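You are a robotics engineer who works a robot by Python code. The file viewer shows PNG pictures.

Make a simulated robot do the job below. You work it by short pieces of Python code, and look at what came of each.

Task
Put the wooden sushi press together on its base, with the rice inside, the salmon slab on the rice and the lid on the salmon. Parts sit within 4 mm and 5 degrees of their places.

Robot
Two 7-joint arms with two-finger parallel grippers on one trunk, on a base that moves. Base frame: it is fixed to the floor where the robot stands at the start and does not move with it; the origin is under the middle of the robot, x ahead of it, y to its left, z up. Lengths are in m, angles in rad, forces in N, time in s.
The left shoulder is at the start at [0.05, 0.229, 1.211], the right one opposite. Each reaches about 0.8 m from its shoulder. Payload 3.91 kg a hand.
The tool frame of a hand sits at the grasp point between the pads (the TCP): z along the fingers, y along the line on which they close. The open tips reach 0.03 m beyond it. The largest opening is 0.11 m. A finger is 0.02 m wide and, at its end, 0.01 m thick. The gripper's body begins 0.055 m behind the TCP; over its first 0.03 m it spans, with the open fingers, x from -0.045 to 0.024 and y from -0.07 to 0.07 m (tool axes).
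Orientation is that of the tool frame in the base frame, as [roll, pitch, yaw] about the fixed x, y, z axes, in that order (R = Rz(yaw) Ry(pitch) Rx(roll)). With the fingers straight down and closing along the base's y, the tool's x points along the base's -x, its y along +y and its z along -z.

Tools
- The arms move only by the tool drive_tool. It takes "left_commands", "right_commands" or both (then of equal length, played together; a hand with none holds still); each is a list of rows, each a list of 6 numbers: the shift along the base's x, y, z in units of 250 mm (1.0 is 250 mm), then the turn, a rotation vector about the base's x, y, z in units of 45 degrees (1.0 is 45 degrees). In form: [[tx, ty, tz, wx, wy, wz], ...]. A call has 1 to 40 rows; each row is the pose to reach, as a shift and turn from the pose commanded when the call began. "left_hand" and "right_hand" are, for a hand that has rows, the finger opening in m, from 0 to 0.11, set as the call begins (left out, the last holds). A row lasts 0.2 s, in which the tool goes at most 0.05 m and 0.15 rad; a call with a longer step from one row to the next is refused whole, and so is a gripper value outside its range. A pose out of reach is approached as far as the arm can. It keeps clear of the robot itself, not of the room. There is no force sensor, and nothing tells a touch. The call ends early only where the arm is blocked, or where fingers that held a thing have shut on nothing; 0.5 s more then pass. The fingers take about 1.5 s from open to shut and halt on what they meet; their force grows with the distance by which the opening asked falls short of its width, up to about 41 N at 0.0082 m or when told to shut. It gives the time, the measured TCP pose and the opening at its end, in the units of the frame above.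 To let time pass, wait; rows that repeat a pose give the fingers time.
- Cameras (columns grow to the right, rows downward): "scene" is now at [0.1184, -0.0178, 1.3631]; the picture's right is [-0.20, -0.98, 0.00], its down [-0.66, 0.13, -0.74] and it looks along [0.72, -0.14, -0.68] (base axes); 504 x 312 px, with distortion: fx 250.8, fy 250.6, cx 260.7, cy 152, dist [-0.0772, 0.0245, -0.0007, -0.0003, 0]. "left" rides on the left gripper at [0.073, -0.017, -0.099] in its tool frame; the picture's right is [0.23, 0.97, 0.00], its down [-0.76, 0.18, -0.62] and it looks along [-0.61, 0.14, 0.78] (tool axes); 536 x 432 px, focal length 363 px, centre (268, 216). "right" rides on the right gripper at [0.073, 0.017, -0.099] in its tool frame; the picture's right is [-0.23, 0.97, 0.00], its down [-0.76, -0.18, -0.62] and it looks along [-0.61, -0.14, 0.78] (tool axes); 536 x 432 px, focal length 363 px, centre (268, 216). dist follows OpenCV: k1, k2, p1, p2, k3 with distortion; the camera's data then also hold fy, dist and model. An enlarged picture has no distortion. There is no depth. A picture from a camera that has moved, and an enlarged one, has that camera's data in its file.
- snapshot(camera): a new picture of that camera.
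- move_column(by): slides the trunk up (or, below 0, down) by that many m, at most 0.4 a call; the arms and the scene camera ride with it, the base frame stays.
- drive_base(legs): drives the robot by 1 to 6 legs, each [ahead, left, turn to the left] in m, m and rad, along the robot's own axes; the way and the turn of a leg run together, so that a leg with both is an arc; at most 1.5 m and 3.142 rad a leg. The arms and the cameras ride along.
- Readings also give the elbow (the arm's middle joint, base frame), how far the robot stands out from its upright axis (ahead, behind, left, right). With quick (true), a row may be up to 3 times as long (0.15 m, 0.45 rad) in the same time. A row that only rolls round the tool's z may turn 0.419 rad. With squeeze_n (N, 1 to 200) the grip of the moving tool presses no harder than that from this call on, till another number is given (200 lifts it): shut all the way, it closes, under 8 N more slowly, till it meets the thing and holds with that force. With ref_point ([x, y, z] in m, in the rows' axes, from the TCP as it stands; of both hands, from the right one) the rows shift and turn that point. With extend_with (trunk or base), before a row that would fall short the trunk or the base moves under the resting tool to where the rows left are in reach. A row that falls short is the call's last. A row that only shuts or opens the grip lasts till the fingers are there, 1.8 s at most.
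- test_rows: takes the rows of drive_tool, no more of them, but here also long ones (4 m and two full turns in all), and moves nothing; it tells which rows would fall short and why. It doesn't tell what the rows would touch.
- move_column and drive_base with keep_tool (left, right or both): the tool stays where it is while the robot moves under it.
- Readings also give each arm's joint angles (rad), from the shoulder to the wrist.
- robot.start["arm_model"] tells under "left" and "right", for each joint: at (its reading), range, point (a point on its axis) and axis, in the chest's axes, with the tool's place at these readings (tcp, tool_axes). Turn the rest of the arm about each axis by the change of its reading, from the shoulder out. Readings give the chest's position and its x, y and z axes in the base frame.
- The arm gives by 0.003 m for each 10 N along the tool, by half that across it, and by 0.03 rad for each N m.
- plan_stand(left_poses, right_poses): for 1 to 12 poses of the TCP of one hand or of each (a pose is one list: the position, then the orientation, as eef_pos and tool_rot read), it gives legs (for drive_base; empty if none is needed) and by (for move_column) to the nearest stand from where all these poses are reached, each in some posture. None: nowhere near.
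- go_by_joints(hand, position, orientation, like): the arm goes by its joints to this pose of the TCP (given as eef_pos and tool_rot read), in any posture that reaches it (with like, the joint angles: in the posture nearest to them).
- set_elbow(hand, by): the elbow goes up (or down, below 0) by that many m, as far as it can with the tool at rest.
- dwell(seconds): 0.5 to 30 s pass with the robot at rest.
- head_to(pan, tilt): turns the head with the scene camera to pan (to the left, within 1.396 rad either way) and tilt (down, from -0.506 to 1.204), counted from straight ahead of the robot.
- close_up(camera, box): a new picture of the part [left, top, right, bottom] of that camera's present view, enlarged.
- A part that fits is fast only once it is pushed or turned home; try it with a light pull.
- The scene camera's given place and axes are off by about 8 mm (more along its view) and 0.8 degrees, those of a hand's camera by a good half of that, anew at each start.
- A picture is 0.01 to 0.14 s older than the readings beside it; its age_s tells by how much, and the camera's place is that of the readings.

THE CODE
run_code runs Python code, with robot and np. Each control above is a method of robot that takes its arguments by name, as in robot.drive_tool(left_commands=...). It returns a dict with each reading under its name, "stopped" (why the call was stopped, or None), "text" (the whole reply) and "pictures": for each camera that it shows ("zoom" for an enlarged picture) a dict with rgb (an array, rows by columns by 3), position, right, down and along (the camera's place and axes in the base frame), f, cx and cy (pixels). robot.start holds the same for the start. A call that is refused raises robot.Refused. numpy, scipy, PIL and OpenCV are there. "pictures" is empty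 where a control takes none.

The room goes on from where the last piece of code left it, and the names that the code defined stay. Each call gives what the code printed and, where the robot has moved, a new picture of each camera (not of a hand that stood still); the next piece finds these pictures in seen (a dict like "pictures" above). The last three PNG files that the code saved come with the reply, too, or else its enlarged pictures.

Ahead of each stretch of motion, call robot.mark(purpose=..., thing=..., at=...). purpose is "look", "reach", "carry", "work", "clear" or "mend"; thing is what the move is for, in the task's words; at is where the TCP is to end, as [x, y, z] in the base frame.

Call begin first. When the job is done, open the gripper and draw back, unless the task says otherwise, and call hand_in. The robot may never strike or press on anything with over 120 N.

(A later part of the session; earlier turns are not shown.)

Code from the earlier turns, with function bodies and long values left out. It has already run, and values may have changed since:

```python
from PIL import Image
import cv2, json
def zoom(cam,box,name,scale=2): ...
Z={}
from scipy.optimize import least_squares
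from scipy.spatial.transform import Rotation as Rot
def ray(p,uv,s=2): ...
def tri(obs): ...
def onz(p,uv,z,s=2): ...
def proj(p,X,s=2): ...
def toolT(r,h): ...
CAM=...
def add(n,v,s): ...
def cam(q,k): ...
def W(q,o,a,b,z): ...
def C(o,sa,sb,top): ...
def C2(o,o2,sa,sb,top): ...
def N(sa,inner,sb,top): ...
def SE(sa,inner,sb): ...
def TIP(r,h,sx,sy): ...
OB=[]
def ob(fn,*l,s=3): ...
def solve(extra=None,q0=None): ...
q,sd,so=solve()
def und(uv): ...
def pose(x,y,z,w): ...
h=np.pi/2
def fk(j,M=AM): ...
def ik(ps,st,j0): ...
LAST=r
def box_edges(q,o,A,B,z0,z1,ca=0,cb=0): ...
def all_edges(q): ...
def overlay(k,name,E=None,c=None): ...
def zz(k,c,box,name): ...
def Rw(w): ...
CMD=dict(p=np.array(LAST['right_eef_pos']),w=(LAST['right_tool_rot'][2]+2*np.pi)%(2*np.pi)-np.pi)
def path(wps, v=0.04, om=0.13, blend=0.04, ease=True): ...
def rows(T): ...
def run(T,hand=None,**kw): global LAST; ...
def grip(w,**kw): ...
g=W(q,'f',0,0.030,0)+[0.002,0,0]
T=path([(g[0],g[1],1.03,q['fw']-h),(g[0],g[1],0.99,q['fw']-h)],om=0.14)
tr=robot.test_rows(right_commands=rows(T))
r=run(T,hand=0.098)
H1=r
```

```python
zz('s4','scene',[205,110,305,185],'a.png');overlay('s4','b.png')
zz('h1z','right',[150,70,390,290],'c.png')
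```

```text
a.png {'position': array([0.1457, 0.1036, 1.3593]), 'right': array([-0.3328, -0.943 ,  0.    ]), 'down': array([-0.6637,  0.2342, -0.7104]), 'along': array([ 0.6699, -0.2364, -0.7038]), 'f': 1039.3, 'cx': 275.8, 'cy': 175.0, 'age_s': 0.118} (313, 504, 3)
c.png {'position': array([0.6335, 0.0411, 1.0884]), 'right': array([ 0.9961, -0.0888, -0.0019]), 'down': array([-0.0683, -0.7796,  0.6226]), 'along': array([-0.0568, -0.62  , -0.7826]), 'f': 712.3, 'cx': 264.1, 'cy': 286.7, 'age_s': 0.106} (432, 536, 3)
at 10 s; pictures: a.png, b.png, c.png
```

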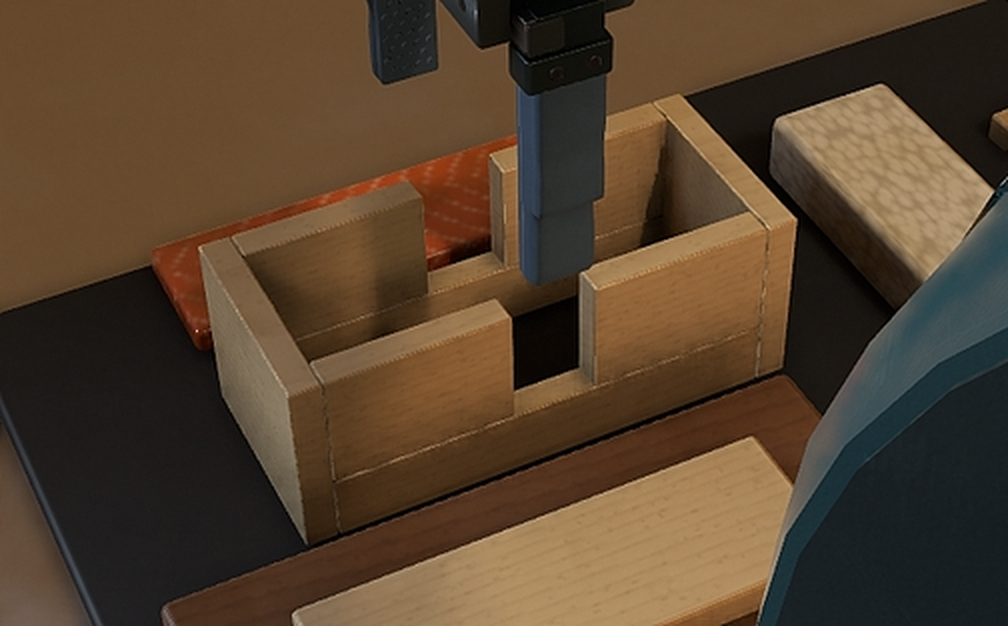

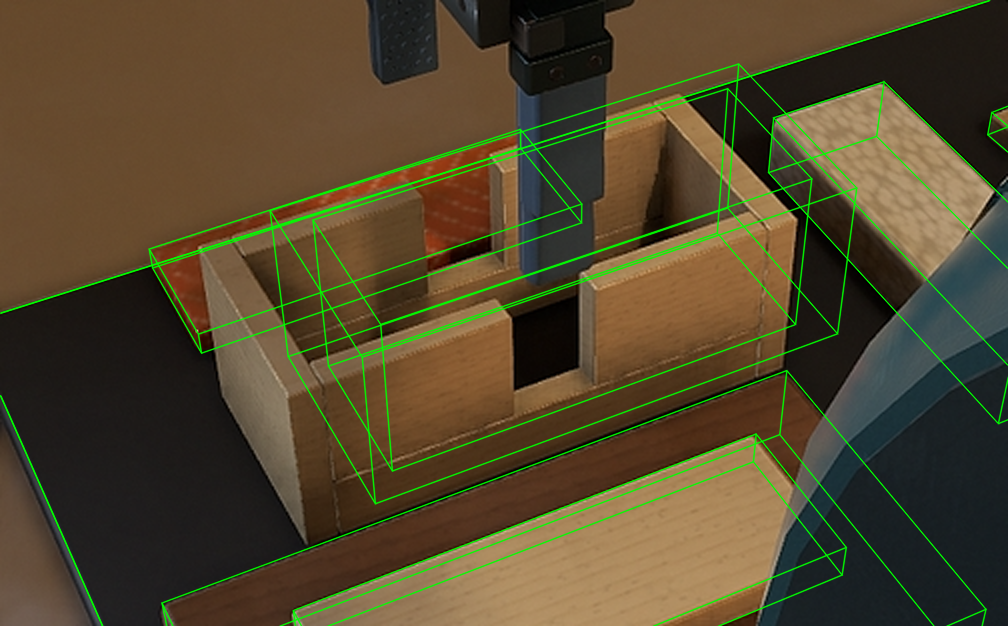

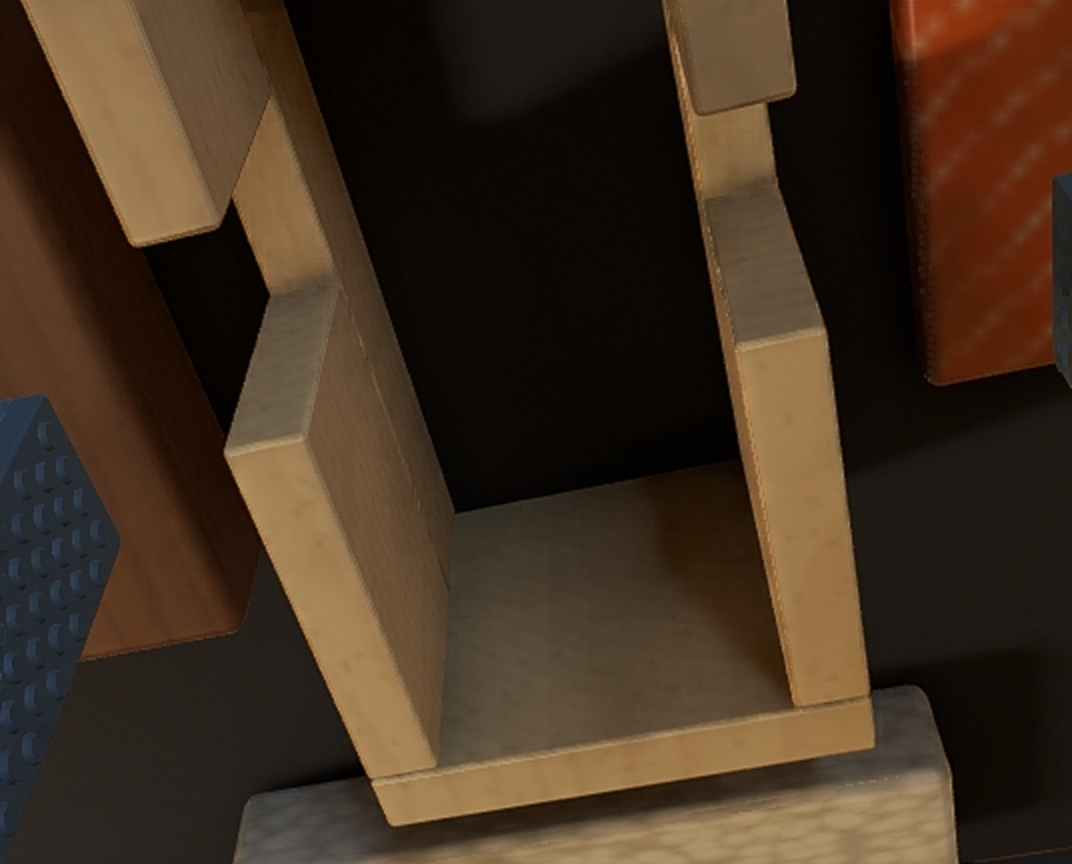

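```python
GRP={'r1':'g0','r2':'g0','r3':'g3','h1':'gh1','h1z':'gh1','s3':'gs','s4':'gs'}
OLD={'frame','base','rl','all','sl','sr','r1','r2','rf','l1','l2','l0'}
def addgrp(g_,st=0.0005,sr=0.002):
    for i in range(3): add(f'{g_}_t{i}',0,st);add(f'{g_}_r{i}',0,sr)
for g_ in set(GRP.values()): addgrp(g_)
cam0=cam
def cam(q,k):
    c=cam0(q,k);g_=GRP.get(k)
    if g_ and f'{g_}_t0' in q:
        R=Rot.from_rotvec([q[f'{g_}_r{i}'] for i in range(3)]).as_matrix()
        c['position']=c['position']+[q[f'{g_}_t{i}'] for i in range(3)]
        for n in('right','down','along'): c[n]=R@c[n]
    return c
# own fingertips in a hand camera are free of reading noise
Z['r2t']=Z['r2'];CAM['r2t']='right'
OB[:]=[(fn,'r2t' if (k=='r2' and tuple(uv) in[(652,364),(647,535)]) else k,uv,s) for fn,k,uv,s in OB]
add('Fx',0.62,1);add('Fy',-0.04,1);add('Fw',0.143,1)
def re(fn,o,o2): return lambda q:fn({**q,o+'x':q[o2+'x'],o+'y':q[o2+'y'],o+'w':q[o2+'w']})
F=lambda fn:re(fn,'f','F')
def IB(sa,sb): return lambda q:W(q,'f',sa*(q['fA']/2-q['ft']),sb*(q['fB']/2-q['ft']),0)
# r3 (old frame place)
for fn,uv in [(C('f',-1,1,1),(606,255)),(C('f',1,1,1),(596,547)),(C('f',-1,1,0),(667,181)),(C('f',1,1,0),(652,446)),(N(-1,0,1,1),(274,177)),(N(-1,1,1,1),(279,227)),(N(-1,0,-1,1),(137,143)),(N(-1,1,-1,1),(143,195)),(N(1,1,-1,1),(178,423)),(N(1,0,-1,1),(184,463)),(N(1,1,1,1),(300,446)),(N(1,0,1,1),(304,488)),(N(-1,0,-1,0),(219,103)),(N(1,1,-1,0),(251,364)),(SE(-1,1,1),(557,290)),(SE(1,0,1),(554,539)),(IB(1,-1),(51,282))]: ob(fn,('r3',uv),s=2)
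for fn,uv in [(C('b',1,1,1),(977,156)),(C('m',1,1,0),(924,695)),(C('s',1,1,1),(717,662)),(C('s',1,-1,1),(228,567)),(C('s',-1,1,0),(734,512)),(C('s',-1,1,1),(729,526))]: ob(fn,('r3',uv),s=3)
# new frame place
for fn,uv in [(N(-1,0,1,1),(133,250)),(N(-1,1,1,1),(219,229)),(N(-1,0,-1,1),(223,455)),(N(-1,1,-1,1),(303,439)),(N(-1,0,-1,0),(271,296)),(N(-1,1,-1,0),(338,282)),(N(1,1,1,1),(696,116)),(N(1,0,1,1),(797,93)),(N(1,1,-1,1),(734,348)),(N(1,0,-1,1),(826,329)),(N(1,1,-1,0),(704,200)),(N(1,0,-1,0),(778,184)),(SE(-1,0,-1),(371,779)),(SE(-1,1,-1),(438,768)),(SE(1,1,-1),(793,708)),(SE(1,0,-1),(871,695)),(C('f',-1,-1,1),(391,827)),(C('f',1,-1,1),(876,747)),(IB(-1,-1),(455,513))]: ob(F(fn),('h1z',uv),s=2.5)
for fn,uv in [(C('f',-1,1,1),(289,395)),(C('f',1,1,1),(199,247)),(C('f',-1,1,0),(307,545)),(C('f',-1,-1,1),(798,219)),(C('f',1,-1,1),(681,93)),(C('f',-1,-1,0),(783,366)),(N(-1,0,1,1),(512,317)),(N(-1,0,-1,1),(595,288)),(N(1,0,1,1),(409,179)),(N(1,0,-1,1),(488,154))]: ob(F(fn),('s4',uv),s=2)
for fn,uv in [(C('b',1,1,1),(161,606)),(C('b',1,-1,1),(786,373)),(C2('b','p',1,-1,1),(754,436)),(C2('b','p',1,1,1),(292,612)),(C('s',1,1,1),(149,250)),(C('r',1,1,1),(772,119)),(C('r',1,-1,1),(882,82))]: ob(fn,('s4',uv),s=3)
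ob(C('s',-1,-1,1),('h1z',(932,388)),s=4);ob(C('b',1,-1,1),('h1z',(243,631)),s=4);ob(C2('b','p',-1,-1,1),('h1',(113,463)),s=2.5);ob(C('b',-1,-1,1),('h1',(107,514)),s=2.5)
ob(C('r',1,1,0),('h1z',(925,682)),s=5);ob(C('r',-1,1,0),('h1z',(244,797)),s=5);ob(C('r',1,1,1),('h1z',(954,765)),s=5);ob(C('r',-1,1,1),('h1',(383,593)),s=3)
ob(TIP(H1,'right',1,1),('s4',(384,85)));ob(TIP(H1,'right',-1,1),('s4',(439,69)))
q,sd,so=solve(q0=q)
def rep():
    print('rms',np.sqrt(np.mean(so.fun**2)))
    print('; '.join(f'{n} {q[n]*1000:.1f}±{sd[n]*1000:.1f}' for n in q))
    for i,(fn,k,uv,s) in enumerate(OB):
        r=so.fun[2*i:2*i+2]
        if np.abs(r).max()>1.8: print(k,uv,r*s)
rep()
```

```text
rms 0.5204452844674483
scene_t0 1.3±1.3; scene_r0 12.4±1.8; scene_t1 -2.5±1.0; scene_r1 -12.3±2.2; scene_t2 -3.0±0.6; scene_r2 -10.1±0.9; left_t0 -0.1±0.4; left_r0 -2.4±2.0; left_t1 -2.3±0.6; left_r1 1.4±1.8; left_t2 -3.1±0.9; left_r2 -4.7±1.8; right_t0 -2.8±0.4; right_r0 -2.9±2.0; right_t1 -1.3±0.5; right_r1 1.6±2.0; right_t2 4.1±0.8; right_r2 2.0±1.5; zm 871.1±1.0; fx 628.9±0.6; fy -63.5±0.3; fw 144.4±1.9; fA 75.0±0.2; fB 172.5±0.3; fH 64.7±0.3; bx 498.5±0.5; by -21.5±0.3; bw 146.7±2.7; bA 108.4±0.6; bB 208.3±0.6; bH 28.2±0.6; rx 624.5±0.7; ry -200.0±0.5; rw 146.5±4.4; rA 146.6±0.7; rB 47.7±0.6; rH 24.9±0.6; lx 618.7±1.0; ly -293.4±0.6; lw 196.7±4.5; lA 149.2±1.1; lB 51.0±0.7; lH 10.5±0.9; sx 699.5±1.1; sy -14.3±0.6; sw 151.7±4.9; sA 48.2±1.0; sB 147.6±0.9; sH 9.1±1.3; mx 589.9±1.1; my -108.5±0.8; mw 144.3±3.4; mA 296.4±1.8; mB 435.8±1.4; mH -0.0±100.0; ft 10.6±0.1; fn 28.7±0.1; fz 23.6±0.4; pA 49.8±0.7; pB 148.7±0.6; pH 12.4±0.7; hA 107.2±0.9; hB 18.3±0.7; hH 23.0±0.8; tipz 29.9±0.7; tipx 9.8±0.1; tipy 0.7±0.2; gs_t0 -0.0±0.5; gs_r0 1.2±1.3; gs_t1 0.1±0.5; gs_r1 0.3±0.9; gs_t2 -0.1±0.5; gs_r2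 0.1±1.2; gh1_t0 0.2±0.5; gh1_r0 -1.8±1.8; gh1_t1 -0.9±0.5; gh1_r1 -0.6±1.7; gh1_t2 -0.1±0.4; gh1_r2 -0.4±1.7; g3_t0 -0.3±0.5; g3_r0 -0.5±1.5; g3_t1 -0.2±0.4; g3_r1 1.7±1.6; g3_t2 0.1±0.4; g3_r2 -1.7±1.7; g0_t0 0.0±0.5; g0_r0 -0.1±1.6; g0_t1 -0.1±0.5; g0_r1 -1.0±1.5; g0_t2 0.0±0.5; g0_r2 1.5±1.7; Fx 619.1±0.5; Fy -37.7±0.4; Fw 146.6±2.5
at 10 s; pictures: none, as the robot has not moved
```

```python
g=W(q,'F',0,-0.028,0.052);wF=q['Fw']-h+0.003
robot.mark(purpose='reach',thing='sushi press frame',at=g.tolist())
T=path([(g[0],g[1],0.975,wF),(g[0],g[1],g[2],wF)],v=0.02,blend=0.015)
r=run(T)
r=grip(0.0,squeeze_n=35)
G1=r
def snap(k,name='b.png'):
    Z[k]=robot.snapshot(camera='right')['pictures']['right'];CAM[k]='right'
    Image.fromarray(Z[k]['rgb']).resize((1072,864),Image.LANCZOS).save(name)
snap('g1')
def qF(q): return {**q,'fx':q['Fx'],'fy':q['Fy'],'fw':q['Fw']}
overlay('g1','c.png',all_edges(qF(q)))
```

```text
t 11.7 stopped None pos [ 0.6235 -0.0648  0.923 ] err mm [ 0.3  0.6 -0.1] rot err mrad [-0.4  2.6 -0.4] grip 0.0979 j [-0.661, 2.105, -0.073, 1.73, -1.136, 0.773, -0.972] chest [0.0383, 0.1165, 1.2099]
t 12.8 stopped None pos [ 0.623  -0.0649  0.9231] err mm [-0.2  0.5  0. ] rot err mrad [-0.2  1.6  2.6] grip 0.0755 j [-0.658, 2.105, -0.077, 1.733, -1.138, 0.771, -0.969] chest [0.0384, 0.1165, 1.2099]
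at 13 s; pictures: scene, right, b.png, c.png
```

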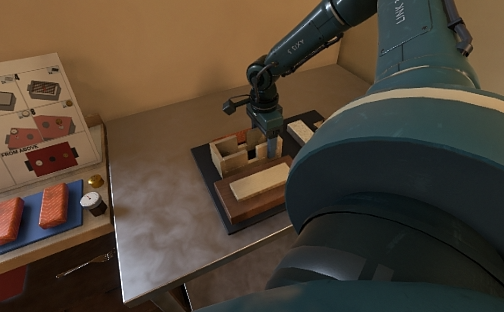

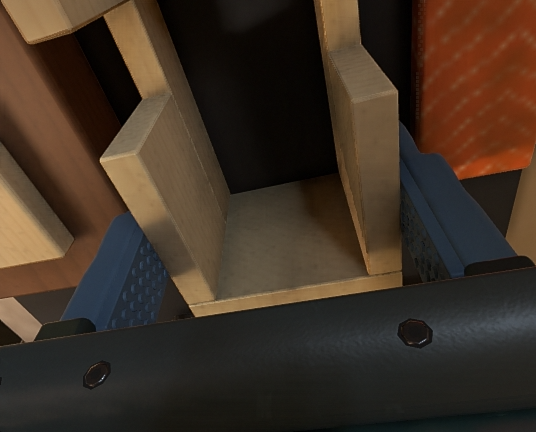

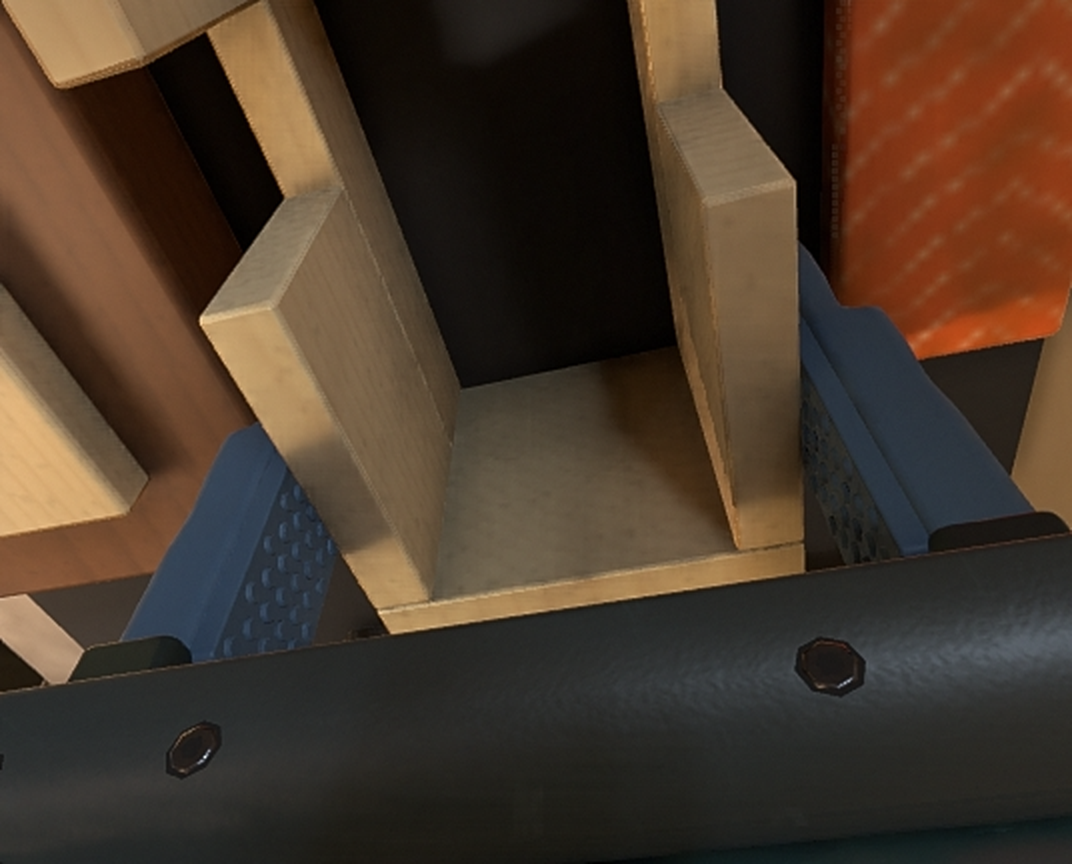

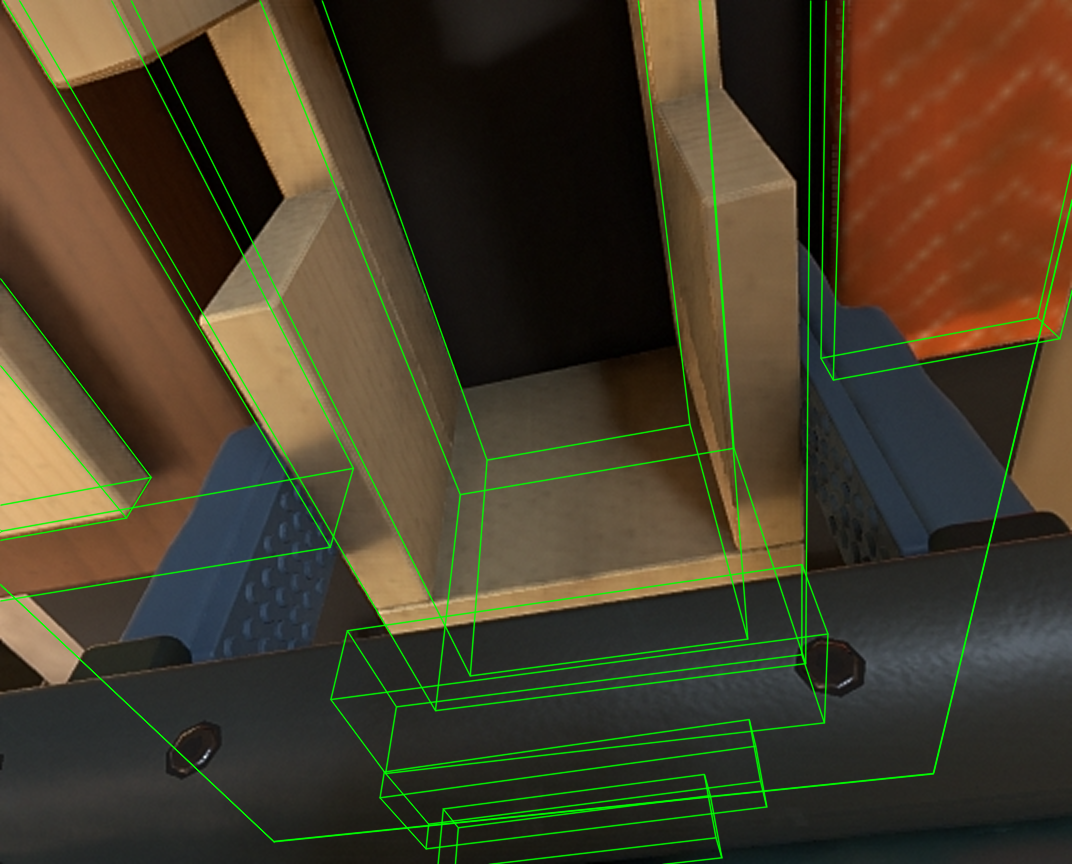

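```python
zz('s5','scene',[200,110,300,185],'a.png');overlay('s5','b.png',all_edges(qF(q)))
g1obs=[(N(-1,0,1,1),(56,91)),(N(-1,1,1,1),(143,68)),(N(-1,0,-1,1),(198,323)),(N(-1,1,-1,1),(276,305)),(N(-1,0,-1,0),(285,199)),(N(-1,1,-1,0),(341,185)),(N(1,1,-1,1),(704,202)),(N(1,0,-1,1),(796,180)),(N(1,1,-1,0),(657,106)),(N(1,0,-1,0),(722,89)),(SE(-1,0,-1),(377,610)),(SE(-1,1,-1),(430,600)),(SE(1,1,-1),(739,551)),(SE(1,0,-1),(804,541)),(IB(-1,-1),(461,389))]
def fitpose(o,obs,x0,full=False):
    # obs: (fn,key,uv); 6-dof pose of object o (origin at the middle of its underside)
    q0={**q,o+'x':0,o+'y':0,o+'w':0,'zm':0}
    L=np.array([fn(q0) for fn,k,uv in obs]);cs={k:cam(q,k) for _,k,_ in obs}
    def f(x):
        X=L@Rot.from_euler('xyz',[x[4],x[5],x[3]]).as_matrix().T+x[:3]
        return np.r_[np.concatenate([proj(cs[k],X[i])[0]-uv for i,(_,k,uv) in enumerate(obs)])/2,x[4:6]/(0.1 if full else 1e-4)]
    s=least_squares(f,np.r_[x0,0,0],x_scale=0.01);return s.x,np.sqrt(np.mean(s.fun**2))*2
for full in(False,True): print(fitpose('f',[(fn,'g1',uv) for fn,uv in g1obs],[0.62,-0.02,0.871,0.14],full))
```

```text
a.png {'position': array([0.1458, 0.1036, 1.3593]), 'right': array([-0.3328, -0.943 ,  0.    ]), 'down': array([-0.6638,  0.2342, -0.7103]), 'along': array([ 0.6698, -0.2364, -0.7039]), 'f': 1038.1, 'cx': 296.6, 'cy': 174.9, 'age_s': 0.128} (313, 504, 3)
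(array([ 0.6139, -0.0147,  0.8705,  0.1669,  0.    , -0.    ]), np.float64(1.5999541232736623))
(array([ 0.6139, -0.0144,  0.8707,  0.1658,  0.0055,  0.0003]), np.float64(1.4582145977342966))
at 13 s; pictures: a.png, b.png
```

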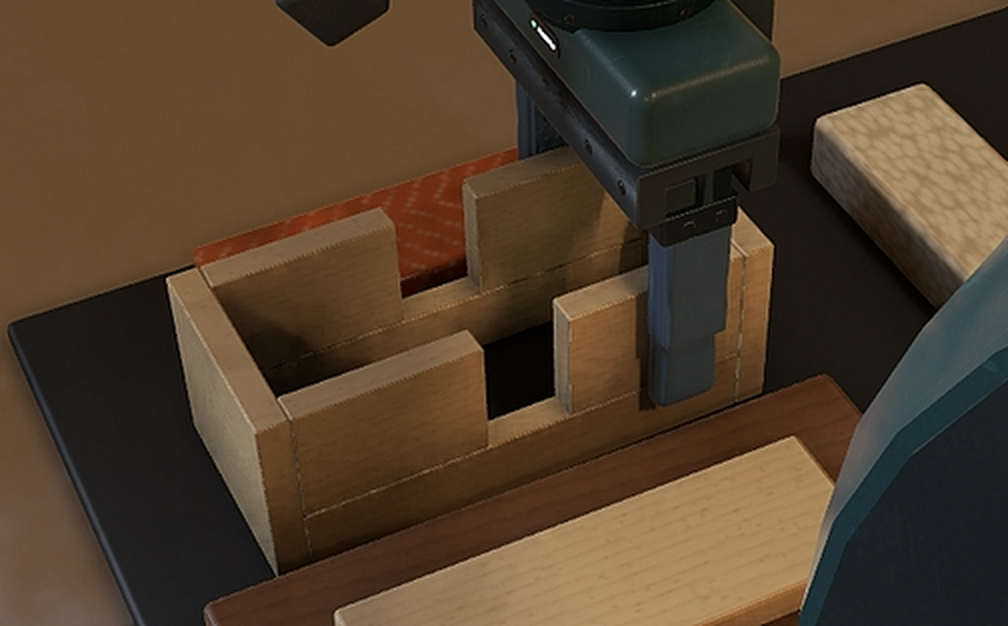

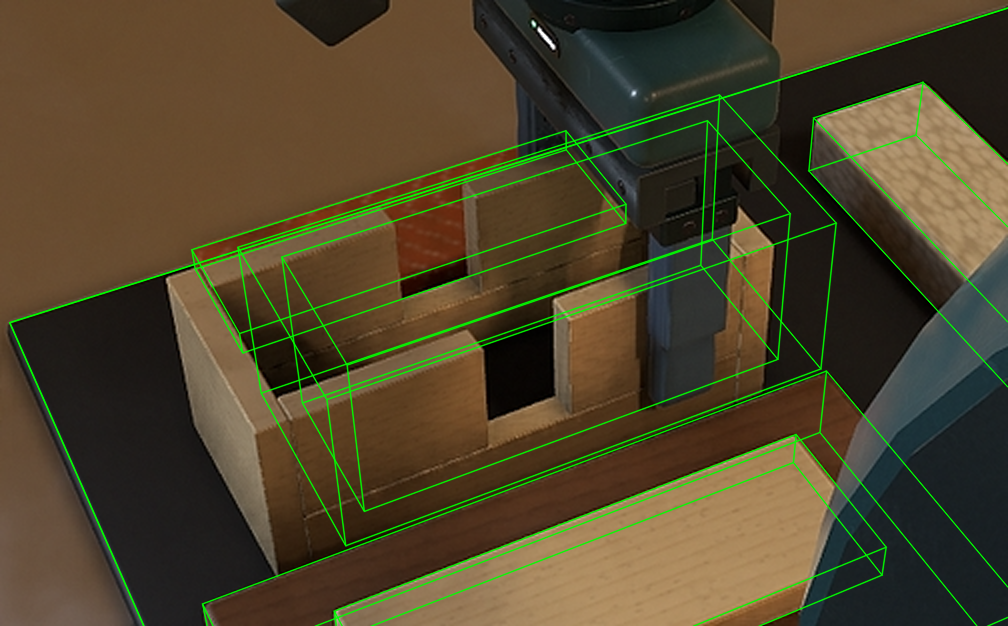

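```python
d=W(q,'b',0,-0.051,q['bH']+0.052);wB=q['bw']-h
robot.mark(purpose='carry',thing='sushi press frame',at=d.tolist())
c=CMD['p']
T=path([(c[0],c[1],1.0,CMD['w']),(d[0],d[1],1.0,wB),(d[0],d[1],0.984,wB)],v=0.028,blend=0.025)
tr=robot.test_rows(right_commands=rows(T));print(len(T),tr['text'])
r=run(T,hand=0.0,squeeze_n=200)
snap('c1');overlay('c1','c.png',box_edges(q,'b',q['pA'],q['pB'],q['bH'],q['bH']+q['pH'])+box_edges(q,'b',q['bA'],q['bB'],0,q['bH']))
zz('s6','scene',[205,150,295,228],'a.png')
```

```text
9 every row is in reach
t 15.2 stopped None pos [ 0.5042 -0.0699  0.9828] err mm [-1.8  2.  -1.2] rot err mrad [ 0.9  0.5 -3.5] grip 0.0752 j [-0.119, 2.293, -0.529, 2.253, -1.229, 0.667, -0.752] chest [0.0378, 0.1166, 1.2116]
a.png {'position': array([0.1456, 0.1036, 1.3604]), 'right': array([-0.3328, -0.943 ,  0.    ]), 'down': array([-0.6636,  0.2342, -0.7105]), 'along': array([ 0.67  , -0.2364, -0.7037]), 'f': 992.9, 'cx': 294.9, 'cy': 8.0, 'age_s': 0.12} (313, 504, 3)
at 15 s; pictures: scene, right, b.png, c.png, a.png
```

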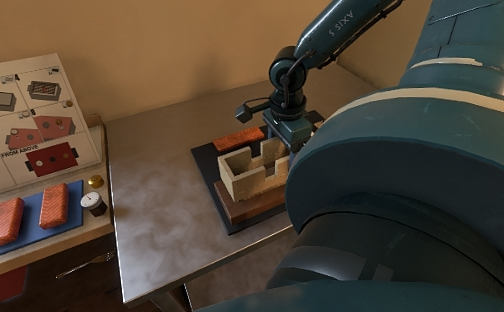

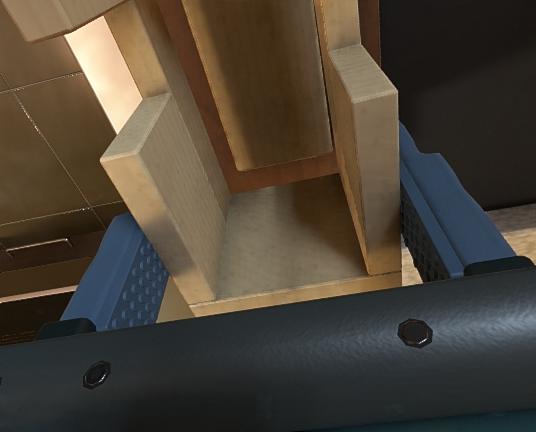

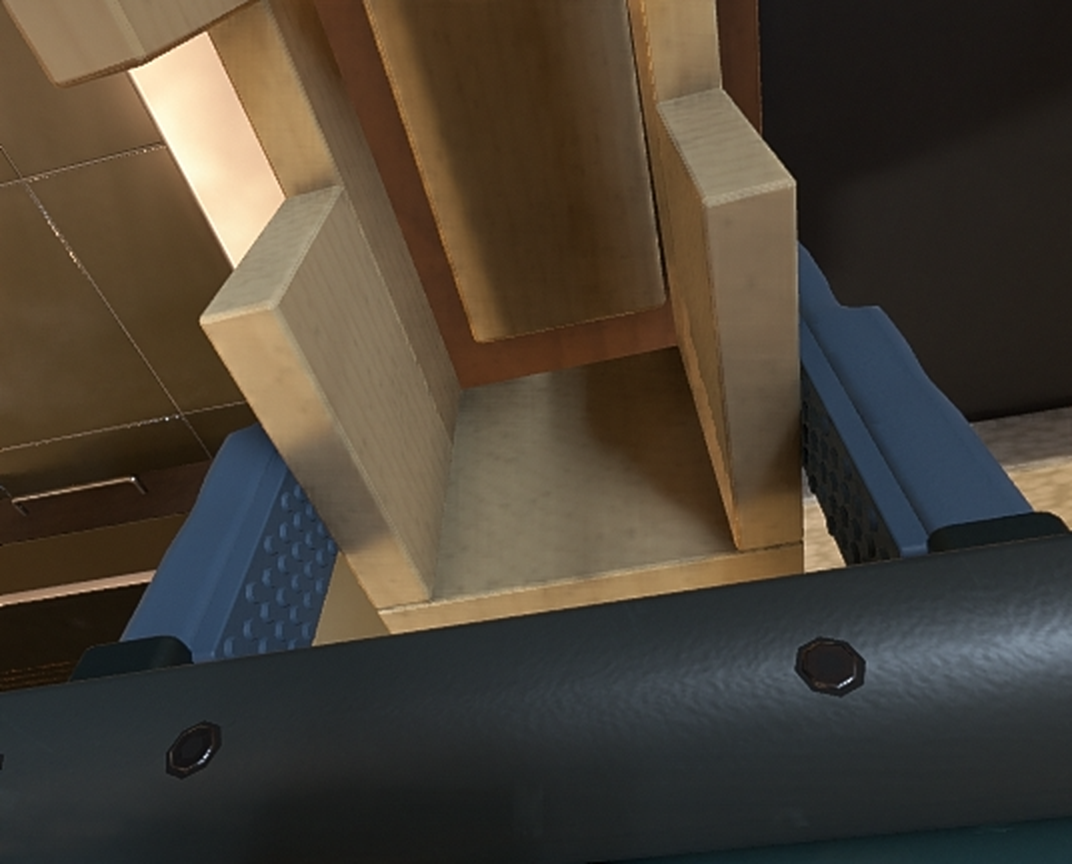

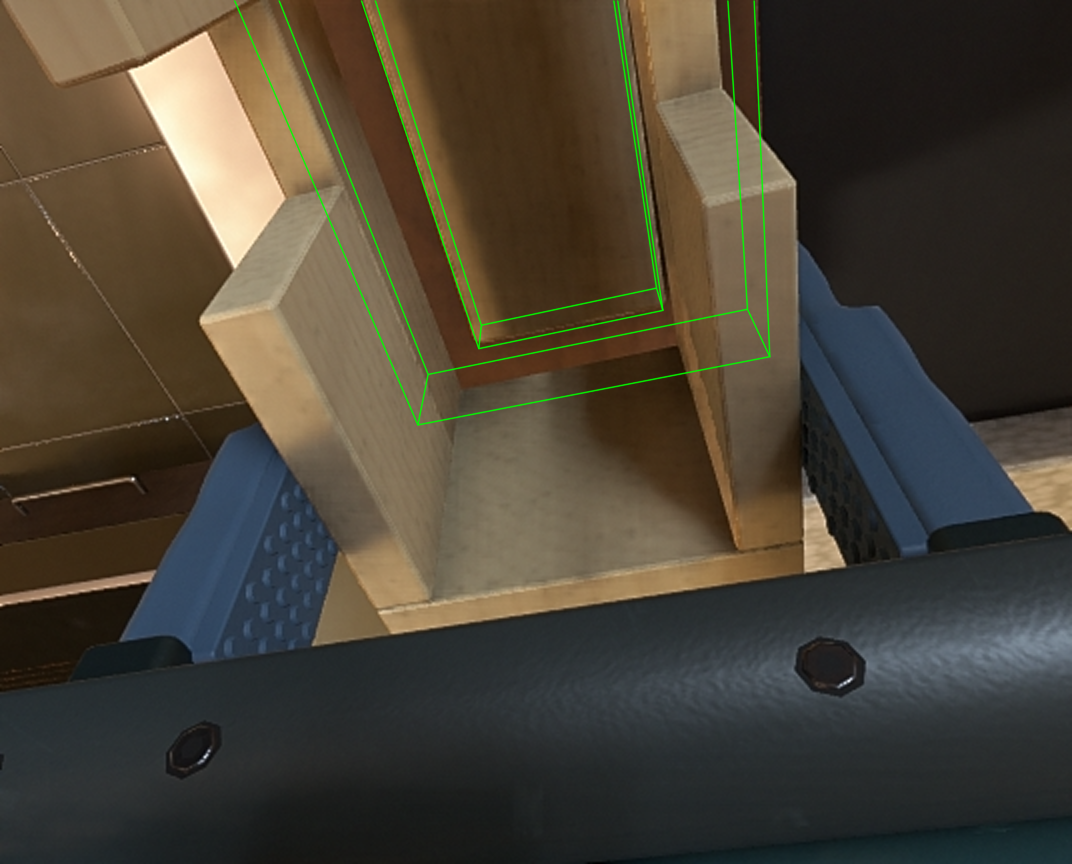

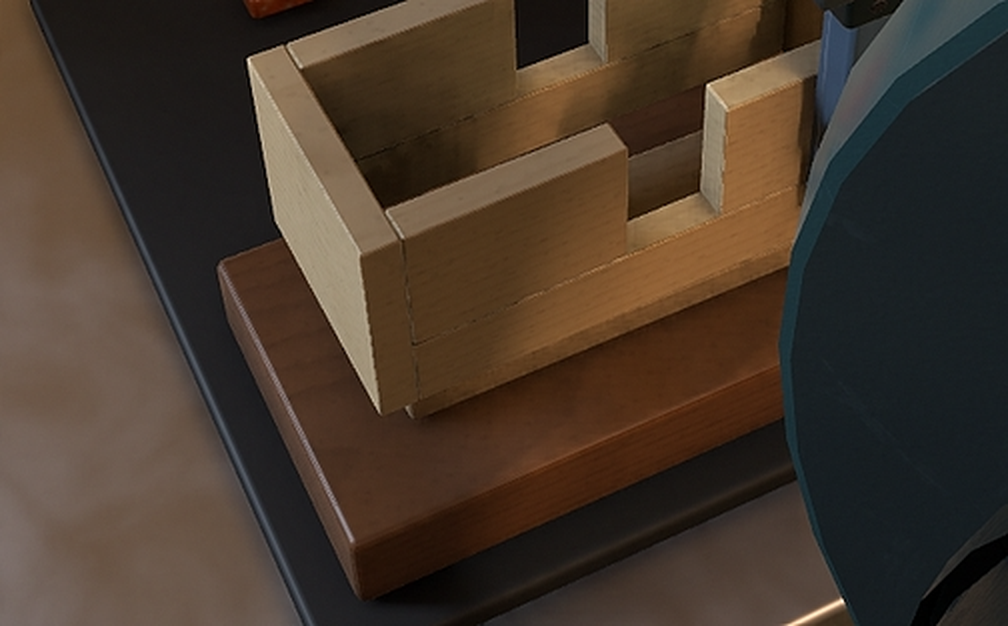

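```python
C1=r
zz('c1z','right',[150,0,390,200],'a.png')
```

```text
a.png {'position': array([0.5117, 0.0053, 1.0826]), 'right': array([ 0.9963, -0.0866,  0.0001]), 'down': array([-0.068 , -0.7805,  0.6214]), 'along': array([-0.0537, -0.6191, -0.7834]), 'f': 783.5, 'cx': 263.7, 'cy': 466.6, 'age_s': 0.107} (432, 536, 3)
at 15 s; pictures: a.png
```

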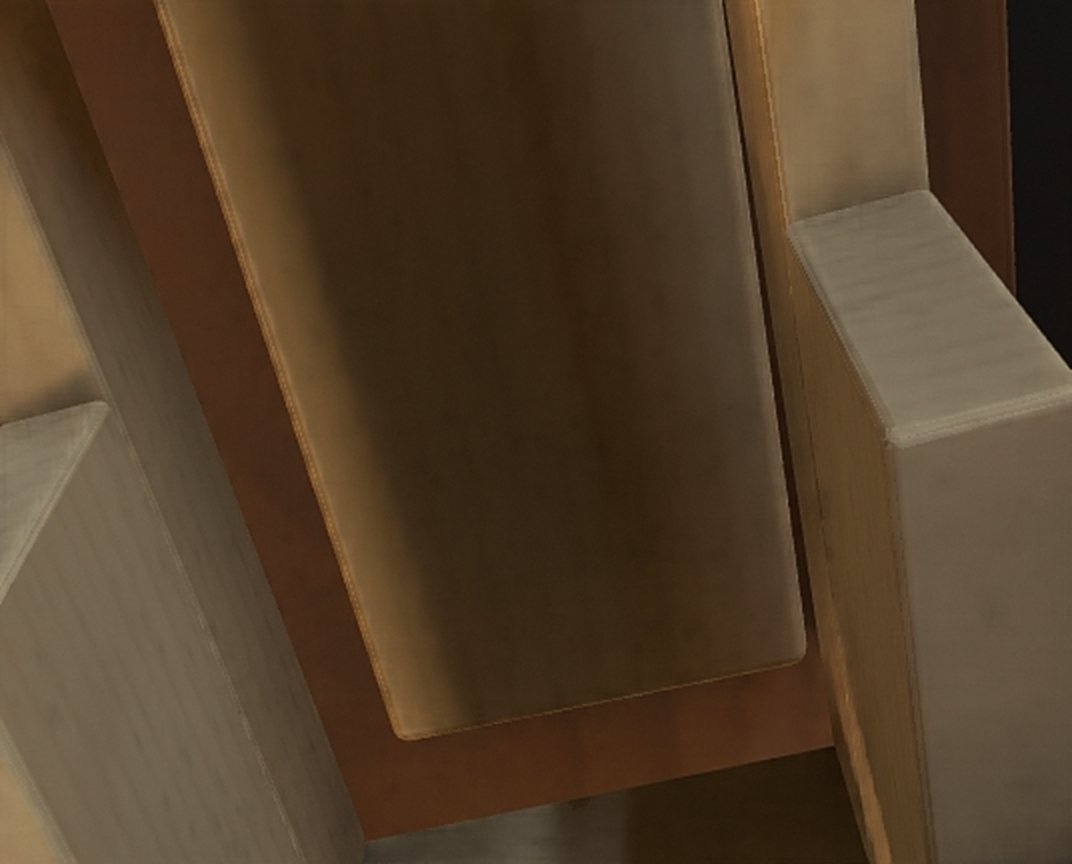

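```python
from scipy.ndimage import map_coordinates,gaussian_filter
def edge(k,a,b,w=6,n=40):
    im=gaussian_filter(Z[k]['rgb'].astype(float),(0.6,0.6,0));a=np.array(a,float);b=np.array(b,float)
    d=(b-a)/np.linalg.norm(b-a);nn=np.array([-d[1],d[0]]);ts=np.linspace(0.03,0.97,n);ss=np.arange(-w,w+.01,0.25);off=[]
    for t in ts:
        pr=0
        for e in(-2,0,2):
            p_=(a+(b-a)*t+d*e+ss[:,None]*nn)/2-0.5
            pr=pr+np.array([map_coordinates(im[...,c],[p_[:,1],p_[:,0]],order=3,mode='nearest') for c in range(3)])
        off.append(ss[np.argmax(np.linalg.norm(np.gradient(pr,axis=1),axis=0))])
    off=np.array(off);s=least_squares(lambda x:x[0]+x[1]*ts-off,[0,0],loss='cauchy',f_scale=0.7)
    return a+nn*s.x[0],b+nn*(s.x[0]+s.x[1])
def loc(X,o='b'):
    c,s=np.cos(q[o+'w']),np.sin(q[o+'w']);d=np.array(X)[:2]-[q[o+'x'],q[o+'y']]
    return np.array([c*d[0]+s*d[1],-s*d[0]+c*d[1]])*1000
c1obs=[(fn,'c1',np.array(uv)+[1,0]) for fn,uv in g1obs]
s6obs=[(fn,'s6',uv) for fn,uv in [(C('f',-1,1,1),(360,256)),(C('f',1,1,1),(246,58)),(C('f',-1,1,0),(382,418)),(C('f',1,1,0),(273,221)),(N(-1,0,1,1),(627,147)),(N(-1,1,1,1),(607,121)),(N(-1,0,-1,1),(725,109)),(N(-1,1,-1,1),(705,85)),(N(-1,0,1,0),(627,255)),(N(-1,0,-1,0),(719,215))]]
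xa,e=fitpose('f',c1obs,[0.5,-0.02,0.93,0.14],True);print('hand',xa,e,loc(xa))
xb,e=fitpose('f',s6obs,[0.5,-0.02,0.93,0.14],True);print('scene',xb,e,loc(xb))
xc,e=fitpose('f',c1obs+s6obs,[0.5,-0.02,0.93,0.14],True);print('both',xc,e,loc(xc))
cz=cam(q,'c1z');zp=q['zm']+q['bH']+q['pH']
for n,a,b,z in [('pl near',(157,0),(393,728),zp-0.001),('pl far',(722,0),(805,640),zp-0.001),('pl end',(415,740),(790,664),zp-0.0005),('fr near',(48,0),(360,825),xa[2]),('fr far',(732,20),(832,735),xa[2]),('fr end',(375,838),(825,747),xa[2]),('base far',(1007,0),(1017,280),zp-q['pH'])]:
    a,b=edge('c1z',a,b,w=3 if 'far' in n else 6);A,B=loc(onz(cz,a,z)),loc(onz(cz,b,z));print(n,a.round(1),b.round(1),A.round(1),B.round(1))
cs=cam(q,'s6')
print('scene plinth nl bottom',loc(onz(cs,(413,422),zp-q['pH'])),'base nlt',loc(onz(cs,(353,545),zp-q['pH'])),'base flt',loc(onz(cs,(216,262),zp-q['pH'])),'frame nlb',loc(onz(cs,(382,418),xa[2])),loc(onz(cs,(273,221),xa[2])))
```

```text
hand [ 0.4967 -0.0187  0.9322  0.1574  0.0084 -0.0028] 1.4348478439365397 [-1.3895  2.9979]
scene [ 0.4951 -0.0189  0.9331  0.1693  0.0023  0.0086] 0.8763853535693698 [-2.9405  3.0595]
both [ 0.4965 -0.0191  0.932   0.1612  0.0026 -0.0002] 1.8393291380826624 [-1.6788  2.6457]
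pl near [153.1   1.3] [392.7 728.1] [-24.9   9.2] [-25.4 -71.2]
pl far [721.7   0. ] [806.8 639.8] [26.6 -3. ] [ 26.1 -71. ]
pl end [415.1 740.3] [790.4 665.8] [-23.1 -73.2] [ 23.7 -73.7]
fr near [45.9  0.8] [360.9 824.7] [-28.3  13.1] [-27.5 -70.3]
fr far [728.3  20.5] [832.3 735. ] [25.2 -1.1] [ 25.8 -70.9]
fr end [375.3 839.4] [825.2 747.9] [-26.5 -72.6] [ 24.8 -72.4]
base far [1006.3    0. ] [1015.7  280. ] [ 54.9 -11.4] [ 54.7 -38.8]
scene plinth nl bottom [-24.9496  74.4083] base nlt [-53.2925 103.8214] base flt [ 54.0534 104.3875] frame nlb [-41.9178  88.1602] [33.4894 90.0524]
at 15 s; pictures: none, as the robot has not moved
```

```python
T=path([(CMD['p'][0]+0.001,CMD['p'][1]-0.0015,0.9695,CMD['w']-0.017)],v=0.01)
r=run(T);C2r=r
zz('c2z','right',[150,0,390,200],'a.png');zz('s7','scene',[205,150,295,228],'b.png')
```

```text
t 16.0 stopped None pos [ 0.507  -0.074   0.9689] err mm [ 0.  -0.6 -0.6] rot err mrad [-0.9 -0.7  2.5] grip 0.0752 j [-0.173, 2.269, -0.529, 2.236, -1.274, 0.632, -0.717] chest [0.038, 0.1165, 1.2116]
a.png {'position': array([0.5158, 0.0021, 1.0679]), 'right': array([ 0.9954, -0.0963, -0.0001]), 'down': array([-0.0753, -0.7787,  0.6229]), 'along': array([-0.0601, -0.62  , -0.7823]), 'f': 783.5, 'cx': 263.7, 'cy': 466.6, 'age_s': 0.127} (432, 536, 3)
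b.png {'position': array([0.1458, 0.1035, 1.3604]), 'right': array([-0.3328, -0.943 ,  0.    ]), 'down': array([-0.6638,  0.2343, -0.7103]), 'along': array([ 0.6698, -0.2363, -0.7039]), 'f': 992.9, 'cx': 294.9, 'cy': 8.0, 'age_s': 0.107} (313, 504, 3)
at 16 s; pictures: scene, right, a.png, b.png
```

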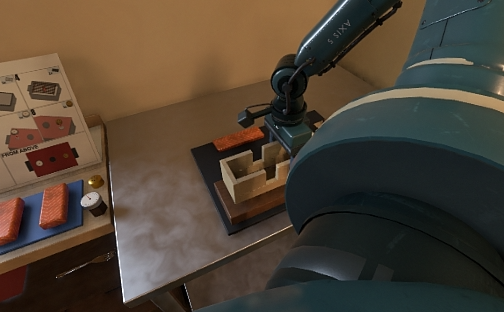

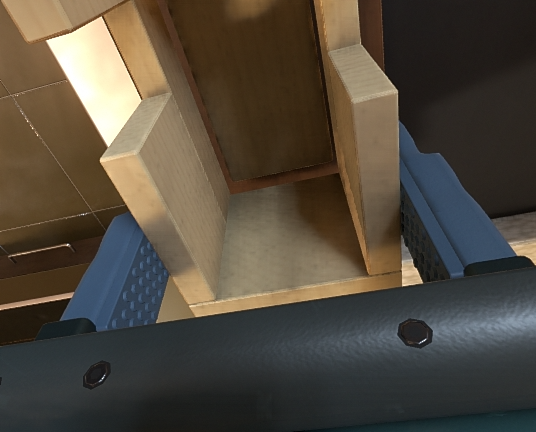

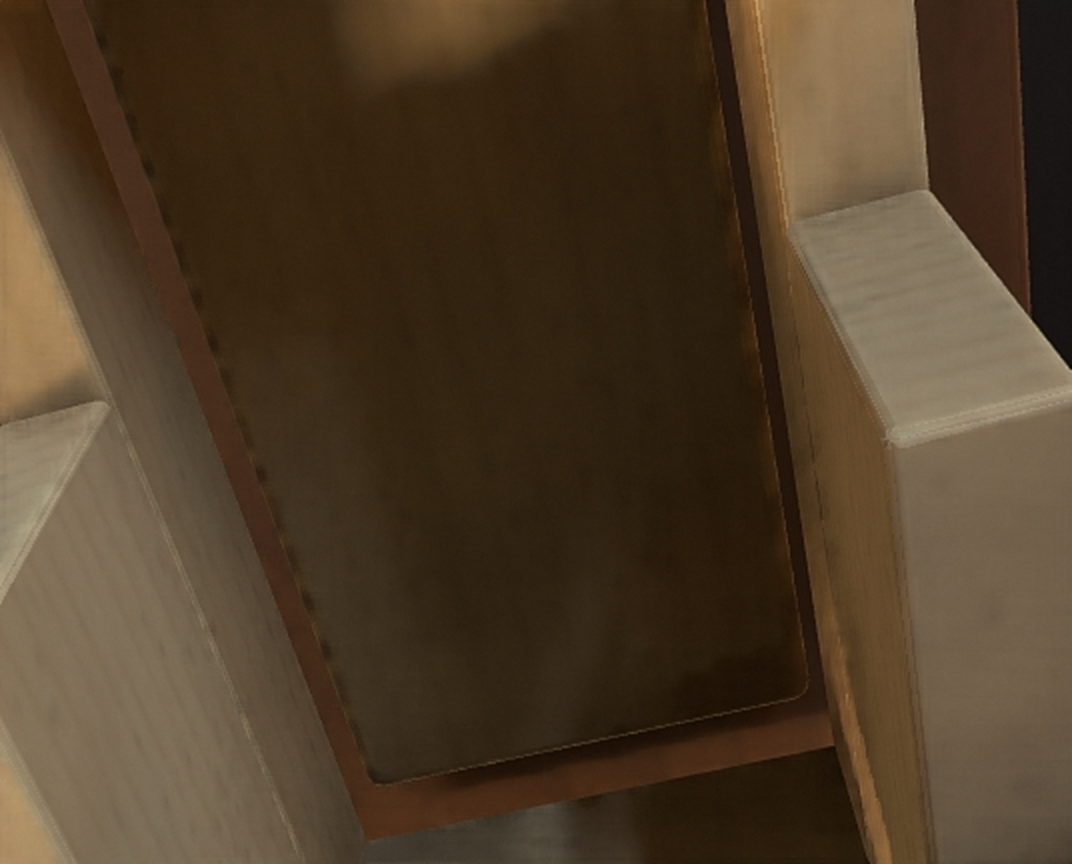

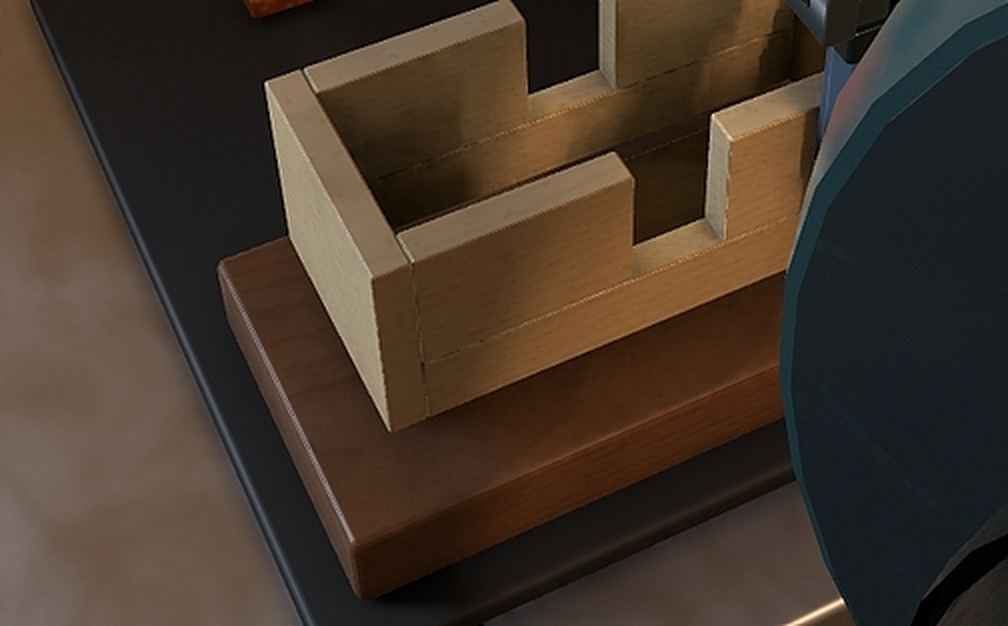

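```python
cz=cam(q,'c2z');zf=xa[2]-(1.0826-1.0679)
for n,a,b,z in [('pl near',(84,0),(368,772),zp-0.001),('pl far',(705,0),(807,680),zp-0.001),('pl end',(390,785),(795,699),zp-0.0005),('fr near',(46,0),(360,825),zf),('fr far',(728,20),(832,735),zf),('fr end',(375,838),(825,747),zf)]:
    a,b=edge('c2z',a,b,w=4);A,B=loc(onz(cz,a,z)),loc(onz(cz,b,z));print(n,a.round(1),b.round(1),A.round(1),B.round(1))
cs=cam(q,'s7');print(loc(onz(cs,(391,434),zf)),loc(onz(cs,(288,237),zf)),loc(onz(cs,(372,279),zf+q['fH'])),loc(onz(cs,(264,82),zf+q['fH'])))
```

```text
pl near [82.2  0.7] [367.2 772.3] [-24.    8.3] [-24.  -71.6]
pl far [705.5  -0.1] [809.7 679.6] [27.4 -4.5] [ 27.3 -71.9]
pl end [390.1 785.5] [795.2 699.9] [-21.8 -73.6] [ 25.4 -73.7]
fr near [45.7  0.1] [360.8 824.7] [-24.9   9.5] [-25. -74.]
fr far [727.7  20. ] [832.4 734.9] [28.4 -5.2] [ 28.4 -75.1]
fr end [375.3 839.7] [825.2 747.9] [-24.  -76.4] [ 27.4 -76.6]
[-37.8165  85.0063] [38.2177 85.3825] [-37.0559  84.7181] [37.9543 84.9449]
at 16 s; pictures: none, as the robot has not moved
```

```python
c=CMD['p']+[-0.0002,0.0012,0]
T=[np.r_[c[:2],z,CMD['w']] for z in (0.968,0.965,0.960,0.954,0.950)]
r=run(T);C3r=r
zz('c3z','right',[150,0,390,200],'a.png');zz('s8','scene',[205,150,295,228],'b.png')
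def qP(q): return {**q,'fx':q['bx'],'fy':q['by'],'fw':q['bw']}
overlay('s8','c.png',box_edges(q,'b',q['fA'],q['fB'],q['bH'],q['bH']+q['fH'])+box_edges(q,'b',q['bA'],q['bB'],0,q['bH']))
```

```text
t 17.3 stopped None pos [ 0.5066 -0.073   0.9531] err mm [-0.2 -0.8  3.1] rot err mrad [-0.2  1.6  3.5] grip 0.0752 j [-0.244, 2.239, -0.501, 2.218, -1.333, 0.604, -0.67] chest [0.0378, 0.1157, 1.2116]
a.png {'position': array([0.5141, 0.0031, 1.0515]), 'right': array([ 0.9955, -0.0946, -0.0017]), 'down': array([-0.073 , -0.7791,  0.6226]), 'along': array([-0.0601, -0.6197, -0.7825]), 'f': 783.5, 'cx': 263.7, 'cy': 466.6, 'age_s': 0.098} (432, 536, 3)
b.png {'position': array([0.1447, 0.1033, 1.3608]), 'right': array([-0.333 , -0.9429, -0.0005]), 'down': array([-0.663 ,  0.2345, -0.711 ]), 'along': array([ 0.6705, -0.2364, -0.7032]), 'f': 992.9, 'cx': 294.9, 'cy': 8.0, 'age_s': 0.111} (313, 504, 3)
at 17 s; pictures: scene, right, a.png, b.png, c.png
```

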